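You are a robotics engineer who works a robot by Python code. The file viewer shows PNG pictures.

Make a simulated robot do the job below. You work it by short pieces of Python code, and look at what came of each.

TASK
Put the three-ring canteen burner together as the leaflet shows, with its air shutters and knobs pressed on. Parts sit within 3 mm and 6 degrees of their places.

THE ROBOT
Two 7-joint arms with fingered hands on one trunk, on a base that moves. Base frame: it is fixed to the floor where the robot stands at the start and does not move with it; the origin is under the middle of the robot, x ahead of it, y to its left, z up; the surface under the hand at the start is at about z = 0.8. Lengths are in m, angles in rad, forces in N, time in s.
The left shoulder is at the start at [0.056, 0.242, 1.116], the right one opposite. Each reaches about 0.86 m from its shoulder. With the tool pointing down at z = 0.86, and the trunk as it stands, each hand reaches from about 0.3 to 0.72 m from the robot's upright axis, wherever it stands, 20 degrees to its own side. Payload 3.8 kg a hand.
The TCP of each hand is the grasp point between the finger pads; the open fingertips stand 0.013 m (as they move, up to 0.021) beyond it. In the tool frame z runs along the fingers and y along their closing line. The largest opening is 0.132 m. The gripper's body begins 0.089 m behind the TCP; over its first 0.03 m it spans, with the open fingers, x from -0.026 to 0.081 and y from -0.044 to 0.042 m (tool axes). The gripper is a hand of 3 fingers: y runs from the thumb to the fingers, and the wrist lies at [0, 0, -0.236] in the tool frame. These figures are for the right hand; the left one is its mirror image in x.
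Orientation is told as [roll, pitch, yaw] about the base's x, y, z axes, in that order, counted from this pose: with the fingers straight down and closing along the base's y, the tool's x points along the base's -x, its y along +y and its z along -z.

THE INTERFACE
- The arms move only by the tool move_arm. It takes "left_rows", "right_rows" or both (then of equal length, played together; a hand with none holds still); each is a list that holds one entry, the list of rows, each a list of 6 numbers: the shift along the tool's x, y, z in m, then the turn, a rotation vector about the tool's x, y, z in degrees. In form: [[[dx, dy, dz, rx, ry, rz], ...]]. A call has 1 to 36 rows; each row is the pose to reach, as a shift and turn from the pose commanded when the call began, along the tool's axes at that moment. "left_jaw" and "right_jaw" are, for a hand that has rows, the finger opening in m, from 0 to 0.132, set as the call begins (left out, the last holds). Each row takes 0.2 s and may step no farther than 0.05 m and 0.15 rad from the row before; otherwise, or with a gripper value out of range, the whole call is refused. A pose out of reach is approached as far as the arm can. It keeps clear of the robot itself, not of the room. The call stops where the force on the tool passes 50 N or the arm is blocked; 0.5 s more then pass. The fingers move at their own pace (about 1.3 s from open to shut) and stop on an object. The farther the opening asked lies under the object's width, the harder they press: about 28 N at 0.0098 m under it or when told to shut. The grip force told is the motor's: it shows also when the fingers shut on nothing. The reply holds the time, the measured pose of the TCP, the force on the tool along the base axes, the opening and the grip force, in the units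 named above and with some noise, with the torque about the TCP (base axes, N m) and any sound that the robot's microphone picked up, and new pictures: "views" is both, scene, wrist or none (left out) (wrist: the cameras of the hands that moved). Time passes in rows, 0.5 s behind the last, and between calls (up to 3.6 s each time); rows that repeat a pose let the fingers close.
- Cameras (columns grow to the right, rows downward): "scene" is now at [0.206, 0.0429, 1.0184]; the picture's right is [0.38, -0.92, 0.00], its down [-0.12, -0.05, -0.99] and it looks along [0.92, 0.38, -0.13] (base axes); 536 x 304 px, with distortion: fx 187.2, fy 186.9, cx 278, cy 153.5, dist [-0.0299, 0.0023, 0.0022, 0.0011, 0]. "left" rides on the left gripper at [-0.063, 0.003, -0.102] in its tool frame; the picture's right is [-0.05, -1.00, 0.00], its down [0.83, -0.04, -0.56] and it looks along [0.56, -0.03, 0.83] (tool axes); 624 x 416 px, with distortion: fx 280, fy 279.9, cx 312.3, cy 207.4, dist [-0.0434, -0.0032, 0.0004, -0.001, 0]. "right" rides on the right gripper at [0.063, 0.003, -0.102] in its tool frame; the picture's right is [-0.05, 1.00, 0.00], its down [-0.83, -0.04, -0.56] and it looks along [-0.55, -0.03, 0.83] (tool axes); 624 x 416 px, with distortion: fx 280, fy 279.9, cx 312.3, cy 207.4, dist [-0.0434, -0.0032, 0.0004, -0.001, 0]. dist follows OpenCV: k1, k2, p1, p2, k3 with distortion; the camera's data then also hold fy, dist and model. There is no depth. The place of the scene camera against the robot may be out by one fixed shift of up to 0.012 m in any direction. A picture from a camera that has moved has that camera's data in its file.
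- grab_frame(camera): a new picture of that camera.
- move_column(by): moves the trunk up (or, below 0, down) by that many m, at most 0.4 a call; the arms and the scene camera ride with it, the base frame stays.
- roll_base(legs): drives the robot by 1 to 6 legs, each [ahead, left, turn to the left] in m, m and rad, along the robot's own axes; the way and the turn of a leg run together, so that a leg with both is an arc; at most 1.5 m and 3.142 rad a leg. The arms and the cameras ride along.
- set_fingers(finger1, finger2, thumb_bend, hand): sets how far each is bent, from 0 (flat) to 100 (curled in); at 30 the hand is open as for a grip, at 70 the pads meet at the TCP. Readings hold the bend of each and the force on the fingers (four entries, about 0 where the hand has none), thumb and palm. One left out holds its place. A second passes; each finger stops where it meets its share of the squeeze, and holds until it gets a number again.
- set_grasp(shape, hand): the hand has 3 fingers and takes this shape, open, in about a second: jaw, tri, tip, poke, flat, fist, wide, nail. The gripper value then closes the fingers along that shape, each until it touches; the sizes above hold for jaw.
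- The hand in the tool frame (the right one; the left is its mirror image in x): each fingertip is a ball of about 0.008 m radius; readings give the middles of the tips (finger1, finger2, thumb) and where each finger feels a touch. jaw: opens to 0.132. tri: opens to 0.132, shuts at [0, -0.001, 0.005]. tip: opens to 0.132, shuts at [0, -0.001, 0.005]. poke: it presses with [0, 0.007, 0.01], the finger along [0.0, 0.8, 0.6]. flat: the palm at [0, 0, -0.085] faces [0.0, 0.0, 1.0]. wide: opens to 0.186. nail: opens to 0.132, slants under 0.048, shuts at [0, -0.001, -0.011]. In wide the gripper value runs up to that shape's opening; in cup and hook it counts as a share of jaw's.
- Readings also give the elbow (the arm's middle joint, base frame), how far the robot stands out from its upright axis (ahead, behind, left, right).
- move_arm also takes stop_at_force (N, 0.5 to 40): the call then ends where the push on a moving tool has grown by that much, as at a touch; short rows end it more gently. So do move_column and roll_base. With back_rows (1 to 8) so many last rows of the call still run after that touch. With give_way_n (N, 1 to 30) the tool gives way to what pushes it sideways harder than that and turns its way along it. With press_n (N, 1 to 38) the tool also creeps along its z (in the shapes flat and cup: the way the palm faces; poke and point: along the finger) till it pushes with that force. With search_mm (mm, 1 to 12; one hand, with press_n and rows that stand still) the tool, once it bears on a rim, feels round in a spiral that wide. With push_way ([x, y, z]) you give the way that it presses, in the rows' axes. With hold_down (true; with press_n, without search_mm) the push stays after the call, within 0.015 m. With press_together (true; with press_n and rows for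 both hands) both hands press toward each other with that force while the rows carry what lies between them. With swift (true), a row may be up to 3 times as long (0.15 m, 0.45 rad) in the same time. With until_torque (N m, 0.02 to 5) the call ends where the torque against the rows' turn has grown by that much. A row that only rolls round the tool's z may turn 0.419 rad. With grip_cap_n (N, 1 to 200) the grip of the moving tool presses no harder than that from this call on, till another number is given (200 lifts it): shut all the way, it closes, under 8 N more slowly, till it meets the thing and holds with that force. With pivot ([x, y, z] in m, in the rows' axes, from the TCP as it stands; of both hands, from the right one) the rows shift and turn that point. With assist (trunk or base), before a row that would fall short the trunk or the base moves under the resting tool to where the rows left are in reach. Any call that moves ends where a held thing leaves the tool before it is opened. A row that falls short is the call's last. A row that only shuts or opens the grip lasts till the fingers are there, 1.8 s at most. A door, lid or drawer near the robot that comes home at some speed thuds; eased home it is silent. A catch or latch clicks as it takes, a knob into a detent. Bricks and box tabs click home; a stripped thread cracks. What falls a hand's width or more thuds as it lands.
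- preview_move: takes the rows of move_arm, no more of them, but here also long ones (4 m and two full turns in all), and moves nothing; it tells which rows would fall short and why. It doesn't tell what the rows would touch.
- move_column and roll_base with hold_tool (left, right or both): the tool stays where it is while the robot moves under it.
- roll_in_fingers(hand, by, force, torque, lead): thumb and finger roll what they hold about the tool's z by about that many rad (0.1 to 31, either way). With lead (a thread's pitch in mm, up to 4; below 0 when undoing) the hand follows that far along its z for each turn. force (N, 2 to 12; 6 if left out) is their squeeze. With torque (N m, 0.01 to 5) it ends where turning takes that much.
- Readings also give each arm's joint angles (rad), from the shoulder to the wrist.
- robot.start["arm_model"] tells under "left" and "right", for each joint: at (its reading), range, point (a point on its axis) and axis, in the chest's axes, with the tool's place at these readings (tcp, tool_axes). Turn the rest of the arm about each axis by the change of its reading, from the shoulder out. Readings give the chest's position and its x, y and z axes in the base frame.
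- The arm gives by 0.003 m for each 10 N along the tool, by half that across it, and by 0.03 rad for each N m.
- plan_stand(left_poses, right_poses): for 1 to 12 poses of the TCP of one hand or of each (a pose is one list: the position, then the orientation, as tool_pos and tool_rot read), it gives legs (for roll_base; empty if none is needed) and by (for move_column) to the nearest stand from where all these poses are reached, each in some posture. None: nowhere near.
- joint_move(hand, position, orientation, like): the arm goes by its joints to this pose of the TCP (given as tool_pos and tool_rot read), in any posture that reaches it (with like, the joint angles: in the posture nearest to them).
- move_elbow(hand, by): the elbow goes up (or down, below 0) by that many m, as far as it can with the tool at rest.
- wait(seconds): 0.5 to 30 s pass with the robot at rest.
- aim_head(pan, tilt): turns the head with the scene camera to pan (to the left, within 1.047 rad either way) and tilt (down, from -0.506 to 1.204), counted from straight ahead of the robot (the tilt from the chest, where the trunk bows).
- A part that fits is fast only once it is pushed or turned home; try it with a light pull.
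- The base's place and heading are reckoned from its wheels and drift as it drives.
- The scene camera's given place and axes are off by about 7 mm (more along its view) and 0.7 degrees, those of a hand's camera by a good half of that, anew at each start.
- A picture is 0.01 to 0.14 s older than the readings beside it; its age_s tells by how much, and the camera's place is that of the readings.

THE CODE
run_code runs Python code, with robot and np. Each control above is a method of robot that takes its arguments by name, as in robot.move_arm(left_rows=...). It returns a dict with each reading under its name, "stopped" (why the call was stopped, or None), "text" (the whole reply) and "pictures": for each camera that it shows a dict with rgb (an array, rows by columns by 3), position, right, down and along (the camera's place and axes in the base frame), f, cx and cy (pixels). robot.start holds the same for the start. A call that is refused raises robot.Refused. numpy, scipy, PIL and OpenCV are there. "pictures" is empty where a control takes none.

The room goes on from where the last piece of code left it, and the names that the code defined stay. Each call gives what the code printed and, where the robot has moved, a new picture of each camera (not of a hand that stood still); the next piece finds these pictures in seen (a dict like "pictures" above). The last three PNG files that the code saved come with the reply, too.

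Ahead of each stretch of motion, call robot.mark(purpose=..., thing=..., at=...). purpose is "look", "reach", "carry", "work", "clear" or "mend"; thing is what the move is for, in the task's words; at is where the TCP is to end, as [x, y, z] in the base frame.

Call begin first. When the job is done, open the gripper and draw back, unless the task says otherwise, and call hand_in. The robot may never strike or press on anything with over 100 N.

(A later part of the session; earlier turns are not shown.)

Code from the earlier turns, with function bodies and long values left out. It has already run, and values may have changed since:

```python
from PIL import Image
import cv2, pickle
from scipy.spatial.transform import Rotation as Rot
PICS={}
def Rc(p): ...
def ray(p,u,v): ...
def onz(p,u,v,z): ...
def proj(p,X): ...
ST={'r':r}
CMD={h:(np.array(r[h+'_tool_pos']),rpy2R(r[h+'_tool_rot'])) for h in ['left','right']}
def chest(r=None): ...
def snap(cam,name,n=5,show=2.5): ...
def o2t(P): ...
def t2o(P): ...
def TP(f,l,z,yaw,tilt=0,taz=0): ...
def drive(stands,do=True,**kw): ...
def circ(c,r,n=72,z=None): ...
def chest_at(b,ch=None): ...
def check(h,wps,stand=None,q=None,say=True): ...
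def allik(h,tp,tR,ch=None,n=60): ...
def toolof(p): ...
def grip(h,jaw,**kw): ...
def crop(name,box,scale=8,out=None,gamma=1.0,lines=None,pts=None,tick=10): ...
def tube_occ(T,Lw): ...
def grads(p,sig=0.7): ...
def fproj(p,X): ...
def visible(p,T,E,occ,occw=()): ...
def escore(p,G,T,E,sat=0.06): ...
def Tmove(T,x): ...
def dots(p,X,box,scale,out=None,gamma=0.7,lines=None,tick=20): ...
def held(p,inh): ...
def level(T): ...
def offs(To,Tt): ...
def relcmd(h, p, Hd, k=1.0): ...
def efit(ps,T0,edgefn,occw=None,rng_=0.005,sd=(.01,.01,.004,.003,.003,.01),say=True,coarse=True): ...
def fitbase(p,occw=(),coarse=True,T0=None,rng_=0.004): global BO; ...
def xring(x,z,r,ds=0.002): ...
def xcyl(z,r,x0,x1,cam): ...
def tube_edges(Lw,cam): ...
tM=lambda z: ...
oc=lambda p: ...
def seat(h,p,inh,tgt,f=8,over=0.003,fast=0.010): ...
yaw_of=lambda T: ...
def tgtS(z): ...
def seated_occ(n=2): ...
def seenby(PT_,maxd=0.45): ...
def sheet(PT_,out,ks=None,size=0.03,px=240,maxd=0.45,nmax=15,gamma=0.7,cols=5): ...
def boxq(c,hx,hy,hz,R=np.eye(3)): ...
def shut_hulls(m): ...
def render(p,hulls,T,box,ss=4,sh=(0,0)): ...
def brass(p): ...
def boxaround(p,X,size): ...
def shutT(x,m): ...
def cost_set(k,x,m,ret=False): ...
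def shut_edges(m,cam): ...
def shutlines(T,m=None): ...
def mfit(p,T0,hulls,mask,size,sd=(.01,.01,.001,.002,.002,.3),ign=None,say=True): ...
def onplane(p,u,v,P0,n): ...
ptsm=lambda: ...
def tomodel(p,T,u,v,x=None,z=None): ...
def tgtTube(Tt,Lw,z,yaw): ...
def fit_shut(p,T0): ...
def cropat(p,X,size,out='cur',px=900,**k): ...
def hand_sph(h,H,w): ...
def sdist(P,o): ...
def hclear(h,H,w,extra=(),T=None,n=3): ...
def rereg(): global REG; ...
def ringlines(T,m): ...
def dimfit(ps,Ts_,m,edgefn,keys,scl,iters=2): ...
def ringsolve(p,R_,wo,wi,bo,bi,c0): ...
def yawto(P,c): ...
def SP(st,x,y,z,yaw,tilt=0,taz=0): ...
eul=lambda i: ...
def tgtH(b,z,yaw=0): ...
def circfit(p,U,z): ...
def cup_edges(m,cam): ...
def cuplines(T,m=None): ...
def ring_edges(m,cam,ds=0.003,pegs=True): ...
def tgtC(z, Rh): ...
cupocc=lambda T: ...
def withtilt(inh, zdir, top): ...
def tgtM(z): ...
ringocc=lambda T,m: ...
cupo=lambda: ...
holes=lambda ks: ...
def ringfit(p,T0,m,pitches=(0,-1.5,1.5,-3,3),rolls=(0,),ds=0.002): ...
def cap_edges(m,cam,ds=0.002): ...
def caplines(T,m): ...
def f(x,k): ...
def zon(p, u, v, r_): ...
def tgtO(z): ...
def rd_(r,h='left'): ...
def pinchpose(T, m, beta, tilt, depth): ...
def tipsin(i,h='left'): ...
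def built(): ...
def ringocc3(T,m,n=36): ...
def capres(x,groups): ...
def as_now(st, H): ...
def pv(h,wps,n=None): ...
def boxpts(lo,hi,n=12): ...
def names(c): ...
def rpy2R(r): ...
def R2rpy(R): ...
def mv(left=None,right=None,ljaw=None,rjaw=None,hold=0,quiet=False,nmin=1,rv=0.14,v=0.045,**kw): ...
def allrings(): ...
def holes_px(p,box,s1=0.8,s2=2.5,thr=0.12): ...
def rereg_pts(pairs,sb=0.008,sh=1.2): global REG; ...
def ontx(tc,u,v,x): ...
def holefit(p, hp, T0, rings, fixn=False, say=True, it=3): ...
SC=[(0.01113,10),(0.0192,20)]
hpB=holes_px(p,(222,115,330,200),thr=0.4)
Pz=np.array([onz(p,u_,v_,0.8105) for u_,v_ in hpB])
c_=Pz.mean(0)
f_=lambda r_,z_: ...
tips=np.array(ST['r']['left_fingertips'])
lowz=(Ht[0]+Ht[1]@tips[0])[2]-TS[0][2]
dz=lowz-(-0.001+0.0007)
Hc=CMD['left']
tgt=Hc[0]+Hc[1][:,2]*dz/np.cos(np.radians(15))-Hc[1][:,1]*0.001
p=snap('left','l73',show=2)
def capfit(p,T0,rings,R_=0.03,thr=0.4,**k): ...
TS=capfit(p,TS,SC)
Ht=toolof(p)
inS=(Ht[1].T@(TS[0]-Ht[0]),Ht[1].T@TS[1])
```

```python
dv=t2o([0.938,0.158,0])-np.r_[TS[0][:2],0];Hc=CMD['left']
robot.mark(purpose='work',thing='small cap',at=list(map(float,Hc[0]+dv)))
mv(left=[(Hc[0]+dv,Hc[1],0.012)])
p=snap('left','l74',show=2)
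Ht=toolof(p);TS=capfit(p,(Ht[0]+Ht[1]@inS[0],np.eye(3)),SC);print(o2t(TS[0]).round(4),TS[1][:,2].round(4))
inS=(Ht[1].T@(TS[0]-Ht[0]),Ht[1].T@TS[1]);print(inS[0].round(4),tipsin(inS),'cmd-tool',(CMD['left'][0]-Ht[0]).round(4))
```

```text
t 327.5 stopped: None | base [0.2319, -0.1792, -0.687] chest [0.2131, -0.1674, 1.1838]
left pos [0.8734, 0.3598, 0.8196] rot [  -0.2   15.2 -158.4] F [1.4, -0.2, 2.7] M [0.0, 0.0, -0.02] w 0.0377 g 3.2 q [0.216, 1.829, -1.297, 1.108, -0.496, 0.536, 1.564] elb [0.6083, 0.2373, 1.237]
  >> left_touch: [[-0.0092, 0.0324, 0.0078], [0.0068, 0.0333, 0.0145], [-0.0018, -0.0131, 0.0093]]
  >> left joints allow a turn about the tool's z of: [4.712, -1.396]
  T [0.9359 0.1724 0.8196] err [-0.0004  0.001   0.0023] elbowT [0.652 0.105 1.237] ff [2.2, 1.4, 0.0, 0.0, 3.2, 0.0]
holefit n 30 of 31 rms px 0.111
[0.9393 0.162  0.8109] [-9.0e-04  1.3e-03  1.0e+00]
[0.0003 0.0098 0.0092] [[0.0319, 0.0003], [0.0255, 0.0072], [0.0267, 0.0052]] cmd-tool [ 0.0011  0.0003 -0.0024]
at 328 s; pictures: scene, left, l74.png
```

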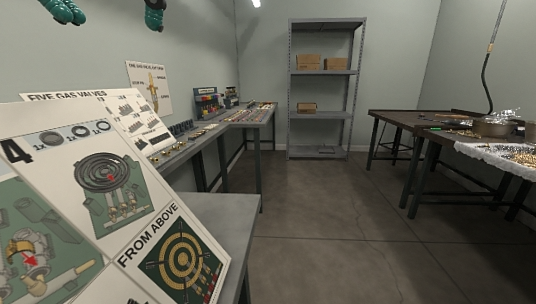

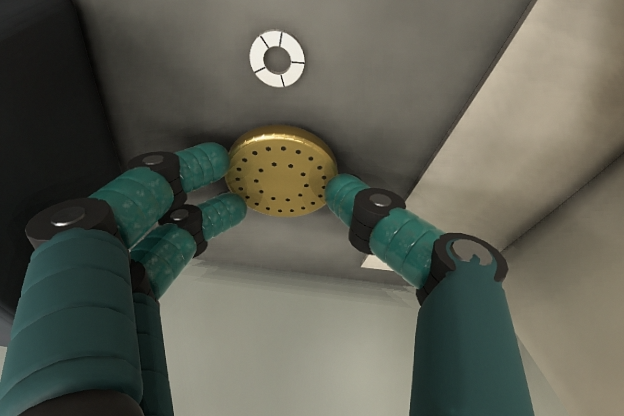

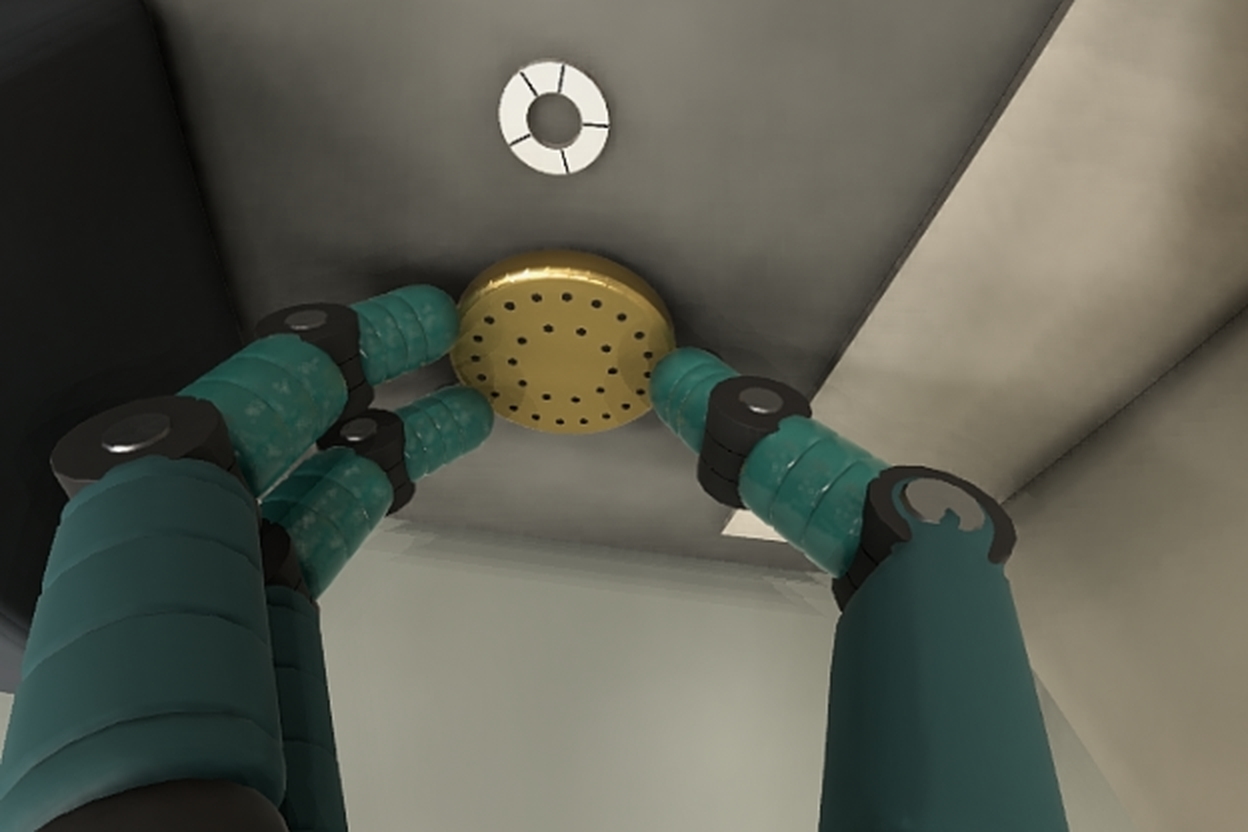

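```python
Rv=TP(0,0,0,190)[1]@Rot.from_euler('x',-0.8,degrees=True).as_matrix()
Hv=(np.r_[TS[0][:2],TS[0][2]+0.0055],Rv);Hc=CMD['left'];Hv=(Hv[0]+np.r_[(Hc[0]-Ht[0])[:2],0]*0.5,Rv)
print(o2t(Hv[0]))
wps=[(Hc[0]+Hc[1][:,1]*0.007+[0,0,0.003],Hc[1],0.006),(Hv[0],Rv,0.012)]
check('left',wps);print(pv('left',wps,8)['text'])
robot.mark(purpose='reach',thing='small cap',at=list(map(float,Hv[0])))
mv(left=wps,ljaw=0.060,stop_at_force=6)
p=snap('left','l75',show=2)
Ht=toolof(p);TS=capfit(p,TS,SC);print(o2t(TS[0]).round(4),TS[1][:,2].round(4))
inS=(Ht[1].T@(TS[0]-Ht[0]),Ht[1].T@TS[1]);print(inS[0].round(4),inS[1][:,2].round(4),tipsin(inS),'cmd-tool',(CMD['left'][0]-Ht[0]).round(4))
```

```text
[0.93984793 0.16204227 0.81640737]
left err max 0.0000/0.000 end 0.0000 q [ 0.42  1.54 -1.27  0.48 -0.63  1.16  1.47] elbowT [0.672 0.073 1.151] {'mleaf': (0.018, 'wrist'), 'labelbox': (0.029, 'hand'), 'backwall': (0.046, 'wrist')}
every row is in reach
left fingertips at the last pose, as now bent (base frame): [[0.882, 0.31, 0.812], [0.902, 0.324, 0.812], [0.873, 0.366, 0.812]]
t 329.3 stopped: None | base [0.2319, -0.1792, -0.687] chest [0.2131, -0.1672, 1.1838]
left pos [0.8781, 0.3494, 0.8169] rot [   0.9   -0.2 -158.7] F [-0.6, 0.9, 0.8] M [-0.03, 0.01, -0.01] w 0.0613 g 0.1 q [0.412, 1.553, -1.264, 0.506, -0.625, 1.148, 1.473] elb [0.6344, 0.2136, 1.1552]
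  >> left joints allow a turn about the tool's z of: [4.538, -1.571]
  T [0.9384 0.1612 0.8169] err [-0.0013 -0.0011  0.0005] elbowT [0.673 0.077 1.155] ff [0.1, 0.1, 0.0, 0.0, 0.0, 0.0]
holefit n 30 of 30 rms px 0.050
[0.9406 0.1584 0.8103] [-8.0e-04  4.3e-03  1.0e+00]
[0.0011 0.0027 0.0065] [-9.000e-04  1.270e-02 -9.999e-01] [[0.0378, 0.001], [0.0376, 0.0014], [0.042, 0.0022]] cmd-tool [ 0.0005  0.0012 -0.0004]
at 329 s; pictures: scene, left, l75.png
```

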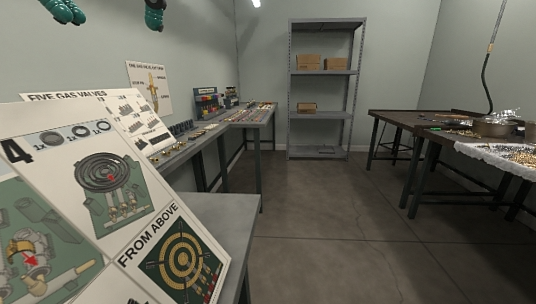

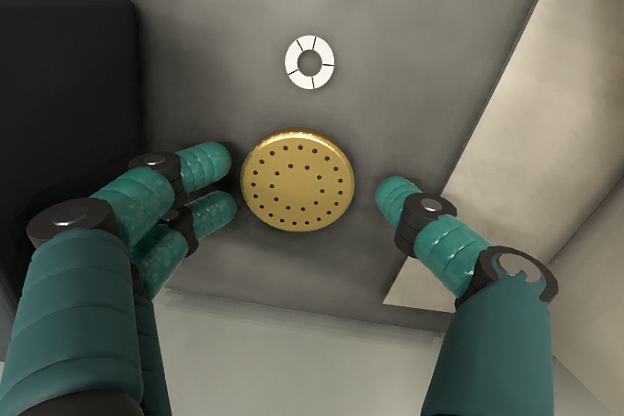

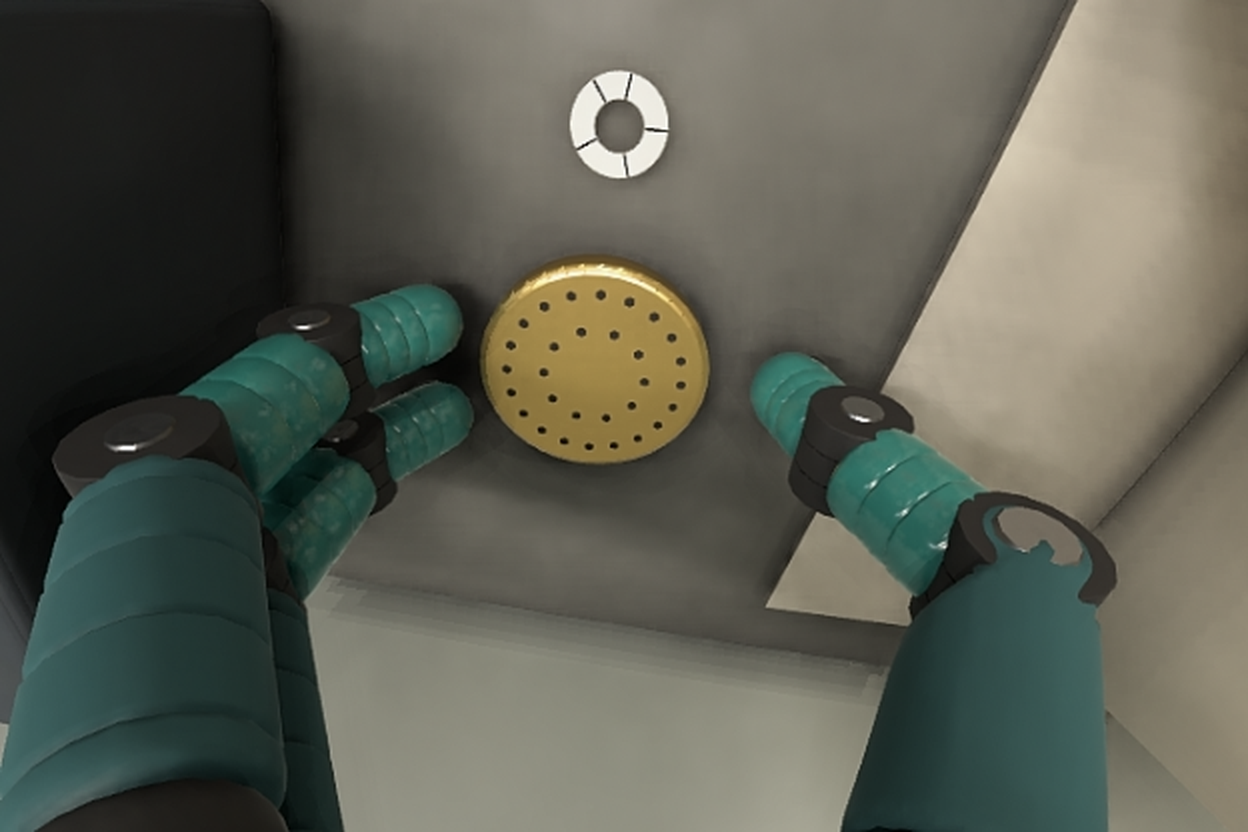

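```python
Hc=CMD['left']
mv(left=[(Hc[0]+[0,0,-0.0032]+Hc[1]@[0.0008,0.001,0],Hc[1],0.003)],stop_at_force=5)
grip('left',0.0,grip_cap_n=6)
p=snap('left','l76',show=2)
Ht=toolof(p);TS=capfit(p,TS,SC);print(o2t(TS[0]).round(4),TS[1][:,2].round(4))
inS=(Ht[1].T@(TS[0]-Ht[0]),Ht[1].T@TS[1]);print(inS[0].round(4),inS[1][:,2].round(4),tipsin(inS),'cmd-tool',(CMD['left'][0]-Ht[0]).round(4))
```

```text
t 330.0 stopped: None | base [0.2319, -0.1792, -0.687] chest [0.2132, -0.1672, 1.1838]
left pos [0.8805, 0.3486, 0.8147] rot [ 9.000e-01 -1.000e-01 -1.587e+02] F [0.2, -0.2, 1.1] M [0.06, 0.01, -0.02] w 0.0613 g 0.1 q [0.422, 1.534, -1.265, 0.473, -0.63, 1.159, 1.466] elb [0.6341, 0.2118, 1.1488]
  >> left_touch: [-, -, [0.0008, -0.0444, 0.0135]]
  >> left joints allow a turn about the tool's z of: [4.538, -1.571]
  T [0.9406 0.16   0.8147] err [ 0.     -0.0013  0.0015] elbowT [0.672 0.075 1.149] ff [0.0, 0.1, 0.0, 0.0, 0.5, 0.1]
t 331.6 stopped: None | base [0.2319, -0.1792, -0.687] chest [0.213, -0.1673, 1.1838]
left pos [0.8805, 0.3485, 0.8149] rot [ 7.000e-01 -1.000e-01 -1.587e+02] F [-0.4, -0.4, 2.2] M [0.06, 0.03, 0.02] w 0.0432 g 6.0 q [0.424, 1.534, -1.265, 0.471, -0.632, 1.161, 1.468] elb [0.6341, 0.2118, 1.1488]
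  >> left_mean force: [-0.02, 0.04, 1.14]
  >> left_touch: [[-0.0085, 0.0235, 0.0063], [0.0091, 0.0229, 0.0067], [-0.0001, -0.0266, 0.0082]]
  >> right_mean force: [0.03, -0.18, 0.09]
  >> left joints allow a turn about the tool's z of: [4.538, -1.571]
  tips [[-0.0122, 0.0301, 0.0058], [0.0121, 0.0292, 0.0043], [0.0006, -0.0307, 0.0034]] ff [2.6, 2.8, 0.0, 0.0, 7.3, 0.0] bend [57.0, 58.0, 56.0]
holefit n 30 of 31 rms px 0.045
[0.9411 0.1599 0.8107] [0.002  0.0028 1.    ]
[-0.0003 -0.0001  0.0039] [ 0.0016  0.0131 -0.9999] [[0.0325, -0.0015], [0.0319, 0.0], [0.0306, 0.0001]] cmd-tool [-0.0008  0.0012 -0.0014]
at 332 s; pictures: scene, left, l76.png
```

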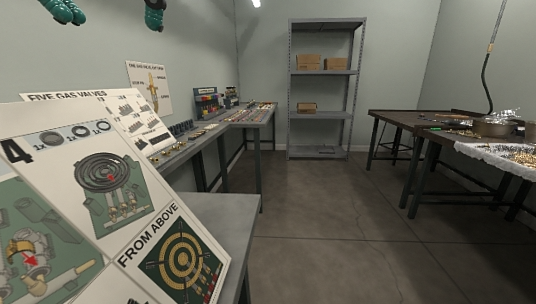

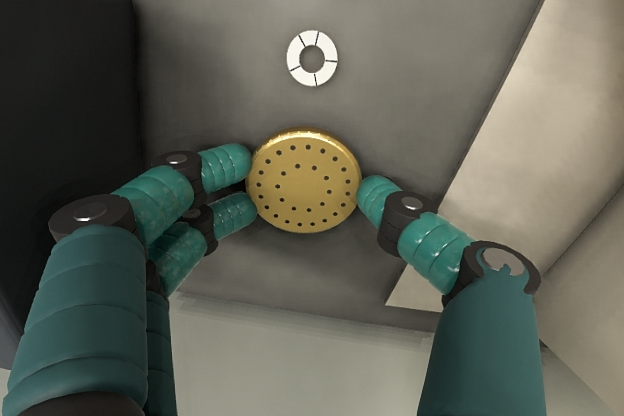

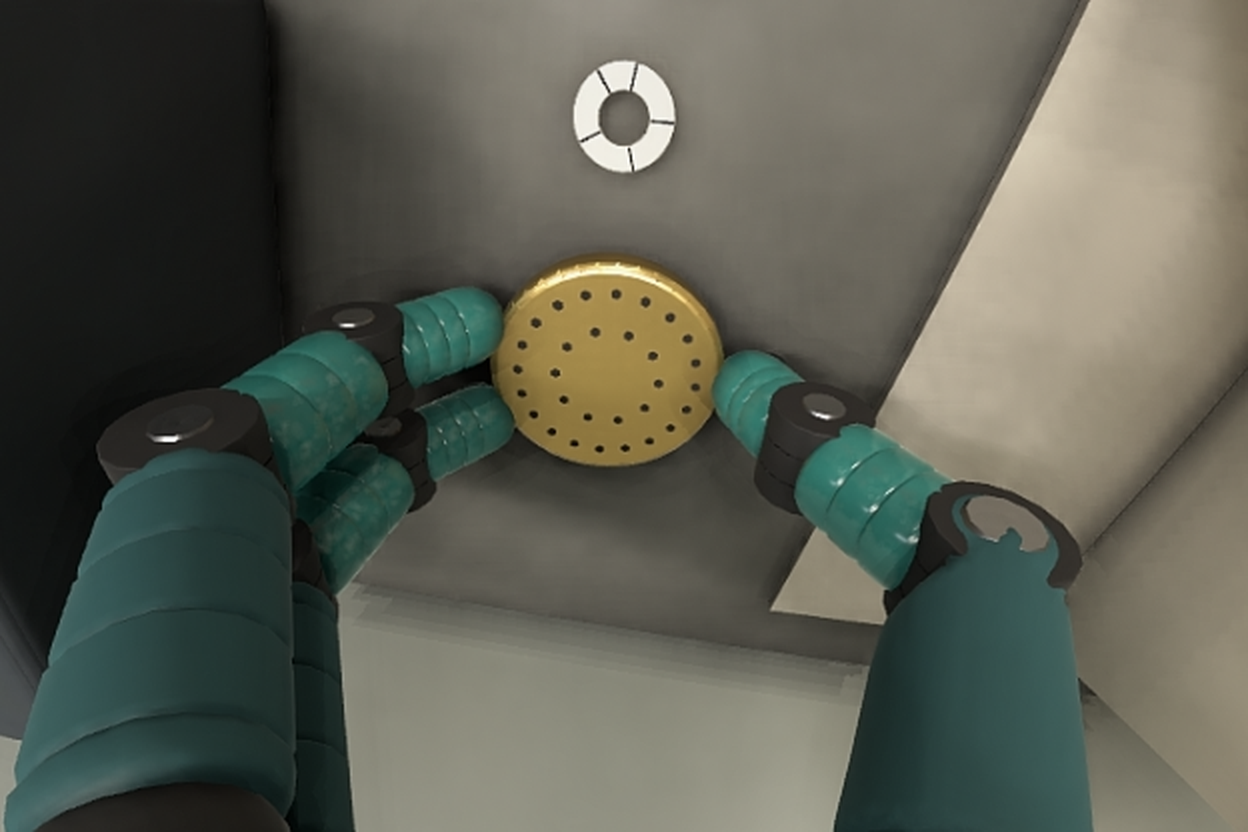

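```python
Hc=CMD['left']
for yw in (200,230,260):
    wc=[(Hc[0]+[0,0,0.02],Hc[1]),TP(0.92,0.16,0.89,190),TP(0.83,0.17,0.94,195),TP(0.66,0.29,0.945,(195+yw)/2),TP(0.575,0.351,0.93,yw),TP(0.575,0.351,0.90,yw)]
    print(yw,pv('left',wc,24)['text'].split('\n')[0]);check('left',wc)
```

```text
200 every row is in reach
left err max 0.0082/0.016 end 0.0082 q [ 1.03  2.57 -2.57  1.6  -0.34  0.65  1.01] elbowT [0.467 0.173 1.361] {'mleaf': (0.021, 'wrist'), 'labelbox': (0.032, 'hand'), 'backwall': (0.045, 'wrist')}
230 every row is in reach
left err max 0.0082/0.016 end 0.0082 q [ 1.03  2.57 -2.57  1.6  -0.34  0.65  1.53] elbowT [0.467 0.173 1.361] {'mleaf': (0.021, 'wrist'), 'labelbox': (0.032, 'hand'), 'backwall': (0.045, 'wrist')}
260 every row is in reach
left err max 0.0000/0.000 end 0.0000 q [ 0.45  2.14 -2.56  1.61  0.79  0.79  1.24] elbowT [0.589 0.125 1.331] {'mleaf': (0.021, 'wrist'), 'labelbox': (0.032, 'hand'), 'backwall': (0.045, 'wrist')}
at 332 s; pictures: scene
```

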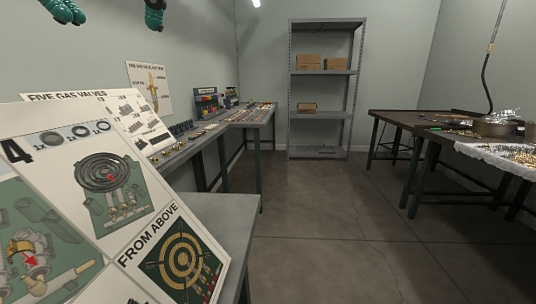

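```python
for st_ in (None,[0.205,-0.24,-22]):
  for yw in (200,):
    Hh=TP(0.575,0.351,0.91,yw);S_=allik('left',*Hh,chest() if st_ is None else chest_at(st_),n=80)
    for q_,pts_ in S_[:40:4]: print(st_,yw,q_.round(2),o2t(pts_[3]).round(3))
drive([[0.205,-0.24,-22]],do=False)
```

```text
None 200 [2.12 1.82 1.77 1.53 1.17 1.01 0.01] [0.635 0.098 1.294]
None 200 [-0.75  2.05 -1.61  1.65  1.14  0.99  0.03] [0.63 0.1  1.3 ]
None 200 [-0.92  0.48  1.46  1.65 -2.    1.89  1.57] [0.316 0.227 1.064]
None 200 [-1.1   0.51  1.3   1.65 -1.82  1.7   1.64] [0.298 0.241 1.116]
None 200 [-0.83  0.47  1.54  1.65  1.04 -1.98 -1.62] [0.328 0.219 1.041]
None 200 [ 0.47  1.2   2.56  1.61  1.91  1.82 -0.03] [0.658 0.071 1.083]
None 200 [-1.15  0.53  1.26  1.65  1.37 -1.64 -1.49] [0.296 0.244 1.132]
None 200 [-1.15  2.05 -1.26  1.65  1.22  1.03  0.01] [0.636 0.096 1.29 ]
None 200 [ 0.49  2.19 -2.57  1.61  0.7   0.78  0.25] [0.579 0.126 1.343]
None 200 [ 0.2   2.11 -2.39  1.62 -2.26 -0.85 -3.  ] [0.602 0.115 1.328]
[0.205, -0.24, -22] 200 [1.43 0.85 2.05 1.64 1.64 1.49 0.09] [0.623 0.057 1.172]
[0.205, -0.24, -22] 200 [1.76 1.03 2.19 1.63 1.34 1.14 0.12] [0.609 0.079 1.265]
[0.205, -0.24, -22] 200 [-0.68  1.14  0.89  1.62 -1.79  1.69  1.86] [0.281 0.303 1.118]
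[0.205, -0.24, -22] 200 [ 0.    2.27 -1.18  1.65 -0.3   0.65  1.23] [0.424 0.215 1.366]
[0.205, -0.24, -22] 200 [-0.9   1.27  0.87  1.61  1.53 -1.48 -1.26] [0.28  0.31  1.175]
[0.205, -0.24, -22] 200 [-0.34  2.34 -1.    1.64  0.05  0.63  0.98] [0.456 0.19  1.369]
[0.205, -0.24, -22] 200 [ 1.83  2.4  -2.22  1.63  1.76 -1.18 -1.35] [0.303 0.287 1.254]
[0.205, -0.24, -22] 200 [-0.69  2.45 -0.89  1.62 -2.66 -0.69 -2.47] [0.496 0.157 1.36 ]
[0.205, -0.24, -22] 200 [-0.71  2.46 -0.89  1.62  0.52  0.7   0.64] [0.5   0.154 1.358]
[0.205, -0.24, -22] 200 [ 2.01  2.46 -2.26  1.62 -1.5   1.3   1.81] [0.293 0.29  1.225]
leg [ 0.011 -0.007  0.503] min clearance table, mailer [0.018 0.017]
at 332 s; pictures: none, as the robot has not moved
```

```python
def inhand(p,i0,rings,**k):
    Ht=toolof(p);T_=capfit(p,(Ht[0]+Ht[1]@i0[0],Ht[1]@i0[1]),rings,**k);return (Ht[1].T@(T_[0]-Ht[0]),Ht[1].T@T_[1]),T_
robot.mark(purpose='carry',thing='small cap',at=list(map(float,t2o([0.575,0.351,0.902]))))
Hc=CMD['left']
mv(left=[(Hc[0]+[0,0,0.008],Hc[1],0.006),(Hc[0]+[0,0,0.025],Hc[1],0.02)])
p=snap('left','l77',n=3,show=0);i2,TS=inhand(p,inS,SC);print(i2[0].round(4),i2[1][:,2].round(4),tipsin(i2))
if np.linalg.norm(i2[0]-inS[0])<0.0012:
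    mv(left=[TP(0.915,0.16,0.895,190),TP(0.83,0.175,0.94,190),TP(0.66,0.29,0.945,190),TP(0.59,0.342,0.94,190),(*TP(0.575,0.351,0.93,190),0.015)])
    p=snap('left','l78',show=2);i3,TS=inhand(p,i2,SC);print(i3[0].round(4),i3[1][:,2].round(4),tipsin(i3))
```

```text
t 332.6 stopped: None | base [0.2319, -0.1792, -0.687] chest [0.2134, -0.1671, 1.1838]
left pos [0.8815, 0.3507, 0.8354] rot [ 9.000e-01 -1.000e-01 -1.587e+02] F [-0.2, 0.3, -1.4] M [-0.01, -0.03, -0.01] w 0.0426 g 6.1 q [0.417, 1.607, -1.262, 0.555, -0.63, 1.159, 1.491] elb [0.6301, 0.2169, 1.1707]
  >> left_touch: [[-0.0086, 0.024, 0.0054], [0.0085, 0.0227, 0.0063], [0.0004, -0.0244, 0.0057]]
  >> left joints allow a turn about the tool's z of: [4.538, -1.571]
  T [0.942  0.1618 0.8354] err [ 0.001   0.0008 -0.0028] elbowT [0.669 0.081 1.171] ff [2.0, 2.8, 0.0, 0.0, 4.7, 0.0]
holefit n 30 of 30 rms px 0.039
[-0.0003 -0.0003  0.0048] [-1.430e-02  2.000e-04 -9.999e-01] [[0.0314, 0.0003], [0.0313, -0.001], [0.0304, 0.0014]]
!! resync left short of the last row by [ 0.3854 -0.1158 -0.0628]
t 333.6 stopped: stopped in row 3 (left hand): the held thing left the tool; the commanded pose is now the measured one | base [0.2321, -0.1791, -0.687] chest [0.2155, -0.1658, 1.184]
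left pos [0.8696, 0.3473, 0.8672] rot [   0.3    0.2 -158.5] F [0.4, 0.4, 0.1] M [-0.04, -0.01, 0.0] w 0.0248 g 0.0 q [0.353, 1.777, -1.243, 0.812, -0.606, 1.084, 1.557] elb [0.6179, 0.2277, 1.219]
  >> left joints allow a turn about the tool's z of: [4.538, -1.396]
  >> stopped in row 3 (left hand): the held thing left the tool; the commanded pose is now the measured one
  T [0.9296 0.1609 0.8672] err [0. 0. 0.] elbowT [0.659 0.094 1.219] ff [0.0, 0.0, 0.0, 0.0, 0.1, 0.0]
holefit n 21 of 24 rms px 2.574
[-0.0034 -0.0059  0.0263] [ 0.141  -0.3583 -0.9229] [[0.034, 0.0087], [0.034, 0.0129], [0.0062, 0.0267]]
at 334 s; pictures: scene, left, l78.png
```

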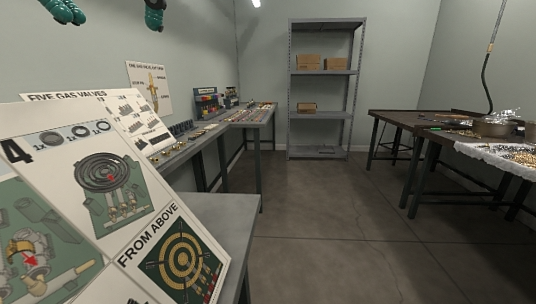

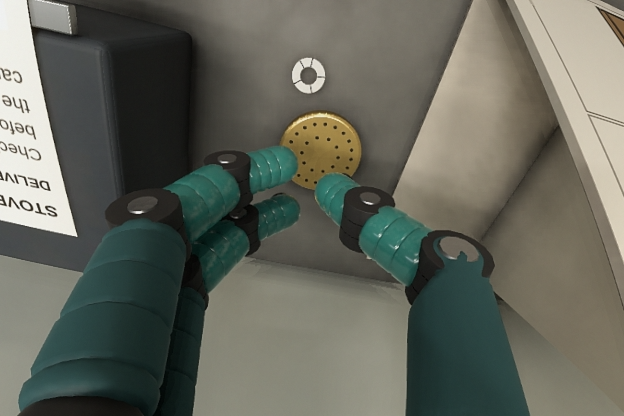

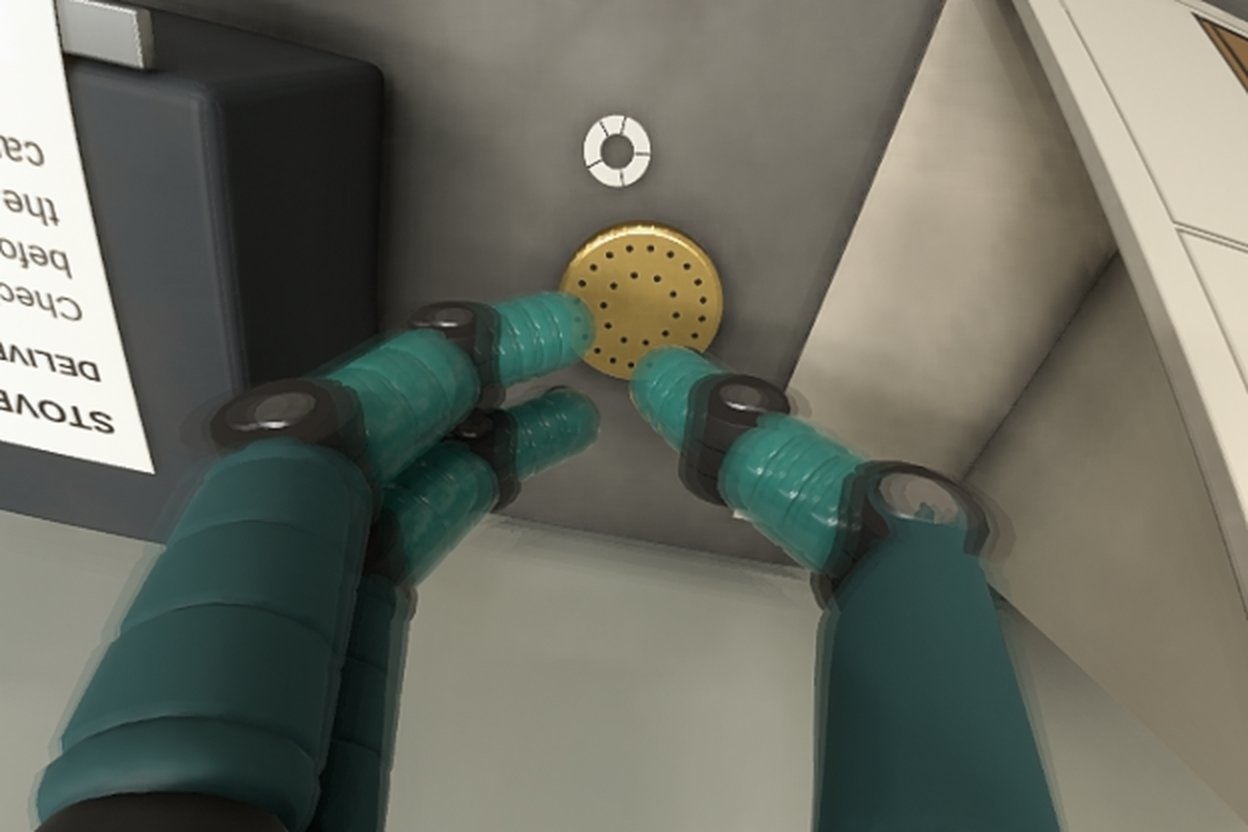

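```python
p=snap('left','l79',show=0)
TS=capfit(p,(onz(p,320,150,0.8103),np.eye(3)),SC);print(o2t(TS[0]).round(4),TS[1][:,2].round(4))
print(ST['r']['left_fingertips'],ST['r']['left_bend'],ST['r']['left_width'])
out=[]
for k,pp in PICS.items():
    rd0=pp.get('read')
    if not rd0: continue
    for h_ in ('left','right'):
        if pp.get('cam')==h_ or h_+'_tool_pos' not in rd0: continue
        X=np.array(rd0[h_+'_tool_pos']);c=(X-pp['position'])@Rc(pp)
        if c[2]<0.03: continue
        uv=proj(pp,X)[0];H_,W_=pp['rgb'].shape[:2]
        if 5<uv[0]<W_-5 and 5<uv[1]<H_-5 and np.hypot(c[0],c[1])<1.6*c[2]: out.append((round(c[2]/pp['f']*1000,2),k,h_,uv.round(0),rd0[h_+'_width']))
for o_ in sorted(out,key=lambda a:a[0])[:12]: print(o_)
print([(k,PICS[k]['read'][PICS[k]['cam']+'_width'],PICS[k]['read'][PICS[k]['cam']+'_grip_force'],PICS[k]['read'][PICS[k]['cam']+'_shape']) for k in PICS if k[0] in 'lr' and 'read' in PICS[k] and PICS[k]['cam']!='scene'])
```

```text
holefit n 25 of 25 rms px 0.787
[0.9327 0.1682 0.8101] [0.001  0.0063 1.    ]
[[-0.0127, 0.0205, 0.0052], [0.0117, 0.0193, 0.0049], [0.0001, -0.0212, 0.0039]] [62.0, 63.0, 62.0] 0.0248
(np.float64(0.97), 's6', 'right', array([495., 114.]), 0.027)
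(np.float64(1.1), 's2', 'left', array([ 67., 127.]), 0.0178)
(np.float64(1.11), 's13', 'right', array([127.,  20.]), 0.0614)
(np.float64(1.36), 's8', 'right', array([277., 130.]), 0.027)
(np.float64(1.36), 's9', 'right', array([277., 130.]), 0.027)
(np.float64(1.48), 's2', 'right', array([441.,  96.]), 0.0178)
(np.float64(1.48), 's3', 'right', array([441.,  96.]), 0.0178)
(np.float64(1.48), 's4', 'right', array([441.,  96.]), 0.0178)
(np.float64(1.58), 's12', 'right', array([257., 125.]), 0.0614)
(np.float64(1.63), 's3', 'left', array([272., 194.]), 0.0178)
(np.float64(1.66), 's5', 'left', array([147., 105.]), 0.0317)
(np.float64(1.66), 's6', 'left', array([148., 105.]), 0.1321)
[('l0', 0.132, 0.0, 'jaw'), ('l1', 0.132, 0.0, 'jaw'), ('r1', 0.1317, 0.0, 'jaw'), ('l2', 0.132, 0.1, 'jaw'), ('r2', 0.1317, 0.0, 'jaw'), ('l3', 0.132, 0.1, 'jaw'), ('l4', 0.132, 0.1, 'jaw'), ('r3', 0.1317, 0.2, 'jaw'), ('l5', 0.132, 0.0, 'jaw'), ('r4', 0.1317, 0.1, 'jaw'), ('l6', 0.132, 0.0, 'jaw'), ('l7', 0.0615, 1.0, 'jaw'), ('l8', 0.0604, 0.1, 'jaw'), ('l9', 0.0505, 0.1, 'jaw'), ('l9b', 0.0505, 0.1, 'jaw'), ('l10', 0.0414, 0.0, 'jaw'), ('l11', 0.0414, 0.1, 'jaw'), ('l12', 0.0184, 27.7, 'jaw'), ('l13', 0.0182, 28.0, 'jaw'), ('l14', 0.0182, 28.6, 'jaw'), ('r5', 0.1317, 0.0, 'jaw'), ('l15', 0.0182, 27.8, 'jaw'), ('r6', 0.0489, 0.0, 'jaw'), ('r7', 0.0486, 0.0, 'jaw'), ('r7b', 0.0486, 0.0, 'jaw'), ('r8', 0.0486, 0.0, 'jaw'), ('r9', 0.0136, 28.0, 'jaw'), ('r10', 0.0105, 28.4, 'jaw'), ('r11', 0.0105, 28.4, 'jaw'), ('r12', 0.0097, 28.2, 'jaw'), ('r13', 0.0098, 28.7, 'jaw'), ('r14', 0.0443, 0.0, 'jaw'), ('r15', 0.0443, 0.1, 'jaw'), ('r16', 0.0178, 27.8, 'jaw'), ('r17', 0.0178, 28.2, 'jaw'), ('l16', 0.0184, 27.6, 'jaw'), ('l17', 0.0178, 28.1, 'jaw'), ('r18', 0.0178, 27.9, 'jaw'), ('l18', 0.0178, 28.0,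 'jaw'), ('l19', 0.0178, 27.8, 'jaw'), ('l20', 0.0178, 28.0, 'jaw'), ('r19', 0.018, 27.8, 'jaw'), ('r20', 0.018, 28.2, 'jaw'), ('r21', 0.0182, 27.9, 'jaw'), ('l21', 0.1321, 0.2, 'tip'), ('l22', 0.0422, 0.0, 'tip'), ('l23', 0.0353, 0.0, 'tip'), ('l24', 0.014, 5.9, 'tip'), ('l25', 0.0133, 11.7, 'tip'), ('l26', 0.0134, 12.4, 'tip'), ('l27', 0.0134, 12.4, 'tip'), ('l28', 0.0136, 12.0, 'tip'), ('l29', 0.0264, 0.2, 'tip'), ('l30', 0.0145, 0.0, 'tip'), ('l31', 0.0002, 14.0, 'tip'), ('l32', 0.0002, 14.1, 'tip'), ('l33', 0.0002, 13.7, 'tip'), ('l34', 0.0002, 13.8, 'tip'), ('l35', 0.0176, 0.1, 'tip'), ('l36', 0.0176, 0.0, 'tip'), ('l37', 0.0, 13.9, 'tip'), ('l39', 0.0, 13.9, 'tip'), ('l40', 0.0, 13.9, 'tip'), ('l41', 0.0, 14.1, 'tip'), ('l42', 0.017, 0.2, 'tip'), ('r22', 0.027, 0.1, 'jaw'), ('l43', 0.017, 0.0, 'tip'), ('r23', 0.0159, 0.1, 'jaw'), ('r24', 0.0159, 0.0, 'jaw'), ('r25', 0.0002, 9.7, 'jaw'), ('r26', 0.0002, 10.0, 'jaw'), ('l44', 0.017, 0.1, 'tip'), ('r27', 0.0002, 9.8, 'jaw'), ('r28', 0.0002, 3.2, 'jaw'), ('r29', 0.0002, 3.1, 'jaw'), ('r30', 0.0002, 2.9, 'jaw'), ('r31', 0.0002, 3.6, 'jaw'), ('r32', 0.0002, 8.6, 'jaw'), ('r33', 0.0002, 14.2, 'jaw'), ('r34', 0.0167, 0.2, 'jaw'), ('l45', 0.1497, 0.1, 'wide'), ('r35', 0.065, 0.1, 'jaw'), ('r36', 0.0595, 0.1, 'jaw'), ('l46', 0.1388, 0.0, 'wide'), ('r37', 0.0423, 7.8, 'jaw'), ('l47', 0.1254, 9.3, 'wide'), ('r38', 0.0418, 8.3, 'jaw'), ('r39', 0.0421, 8.7, 'jaw'), ('l48', 0.124, 8.9, 'wide'), ('l49', 0.125, 9.2, 'wide'), ('l50', 0.125, 8.7, 'wide'), ('l51', 0.1246, 9.8, 'wide'), ('l52', 0.1385, 0.1, 'wide'), ('l53', 0.1385, 0.0, 'wide'), ('l54', 0.1156, 0.2, 'wide'), ('l55', 0.1275, 0.0, 'wide'), ('l56', 0.1387, 0.0, 'wide'), ('l57', 0.1324, 0.0, 'wide'), ('l58', 0.1199, 2.1, 'wide'), ('l59', 0.1346, 0.1, 'wide'), ('l60', 0.0369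, 0.0, 'wide'), ('l61', 0.0366, 0.1, 'wide'), ('l62', 0.0182, 23.0, 'wide'), ('l63', 0.0182, 23.4, 'wide'), ('l64', 0.0185, 26.4, 'wide'), ('l65', 0.0184, 26.3, 'wide'), ('l66', 0.0184, 25.8, 'wide'), ('l67', 0.0184, 25.8, 'wide'), ('l68', 0.0271, 0.2, 'wide'), ('l69', 0.0841, 0.0, 'wide'), ('r40', 0.0614, 0.1, 'jaw'), ('l70', 0.0841, 0.0, 'wide'), ('l71', 0.0841, 0.1, 'wide'), ('l72', 0.0841, 0.0, 'wide'), ('l73', 0.0391, 3.7, 'wide'), ('l74', 0.0377, 3.2, 'wide'), ('l75', 0.0613, 0.1, 'wide'), ('l76', 0.0432, 6.0, 'wide'), ('l77', 0.0426, 6.1, 'wide'), ('l78', 0.0248, 0.0, 'wide'), ('l79', 0.0248, 0.0, 'wide')]
at 334 s; pictures: none, as the robot has not moved
```

```python
def tile(items,out,cols=3,px=500):
    ims=[]
    for k,box in items:
        pp=PICS[k];im=(255*(pp['rgb'][box[1]:box[3],box[0]:box[2]]/255.)**0.65).astype(np.uint8);im=cv2.resize(im,(px,int(px*im.shape[0]/im.shape[1])),interpolation=cv2.INTER_CUBIC)
        cv2.putText(im,k,(5,20),cv2.FONT_HERSHEY_SIMPLEX,0.7,(255,255,0),2);ims.append(im)
    hmax=max(i.shape[0] for i in ims);ims=[np.pad(i,((0,hmax-i.shape[0]),(0,0),(0,0))) for i in ims]
    while len(ims)%cols: ims.append(np.zeros_like(ims[0]))
    Image.fromarray(np.vstack([np.hstack(ims[i:i+cols]) for i in range(0,len(ims),cols)])).save(out+'.png')
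tile([(k,(90,120,510,300)) for k in ['l43','l13','l79','l64','l76','l11']],'a',cols=2,px=800)
tile([('s6',(440,50,530,140)),('s8',(225,70,315,160)),('s13',(10,0,70,60)),('s13',(125,0,185,60)),('s5',(80,40,190,150)),('s6',(70,40,210,150))],'b')
tile([('l71',(150,130,220,200)),('l71',(150,180,220,250)),('l71',(395,165,465,235)),('l75',(170,180,240,250)),('l45',(30,130,130,230)),('l35',(240,130,340,230))],'c')
```

```text
at 334 s; pictures: a.png, b.png, c.png
```

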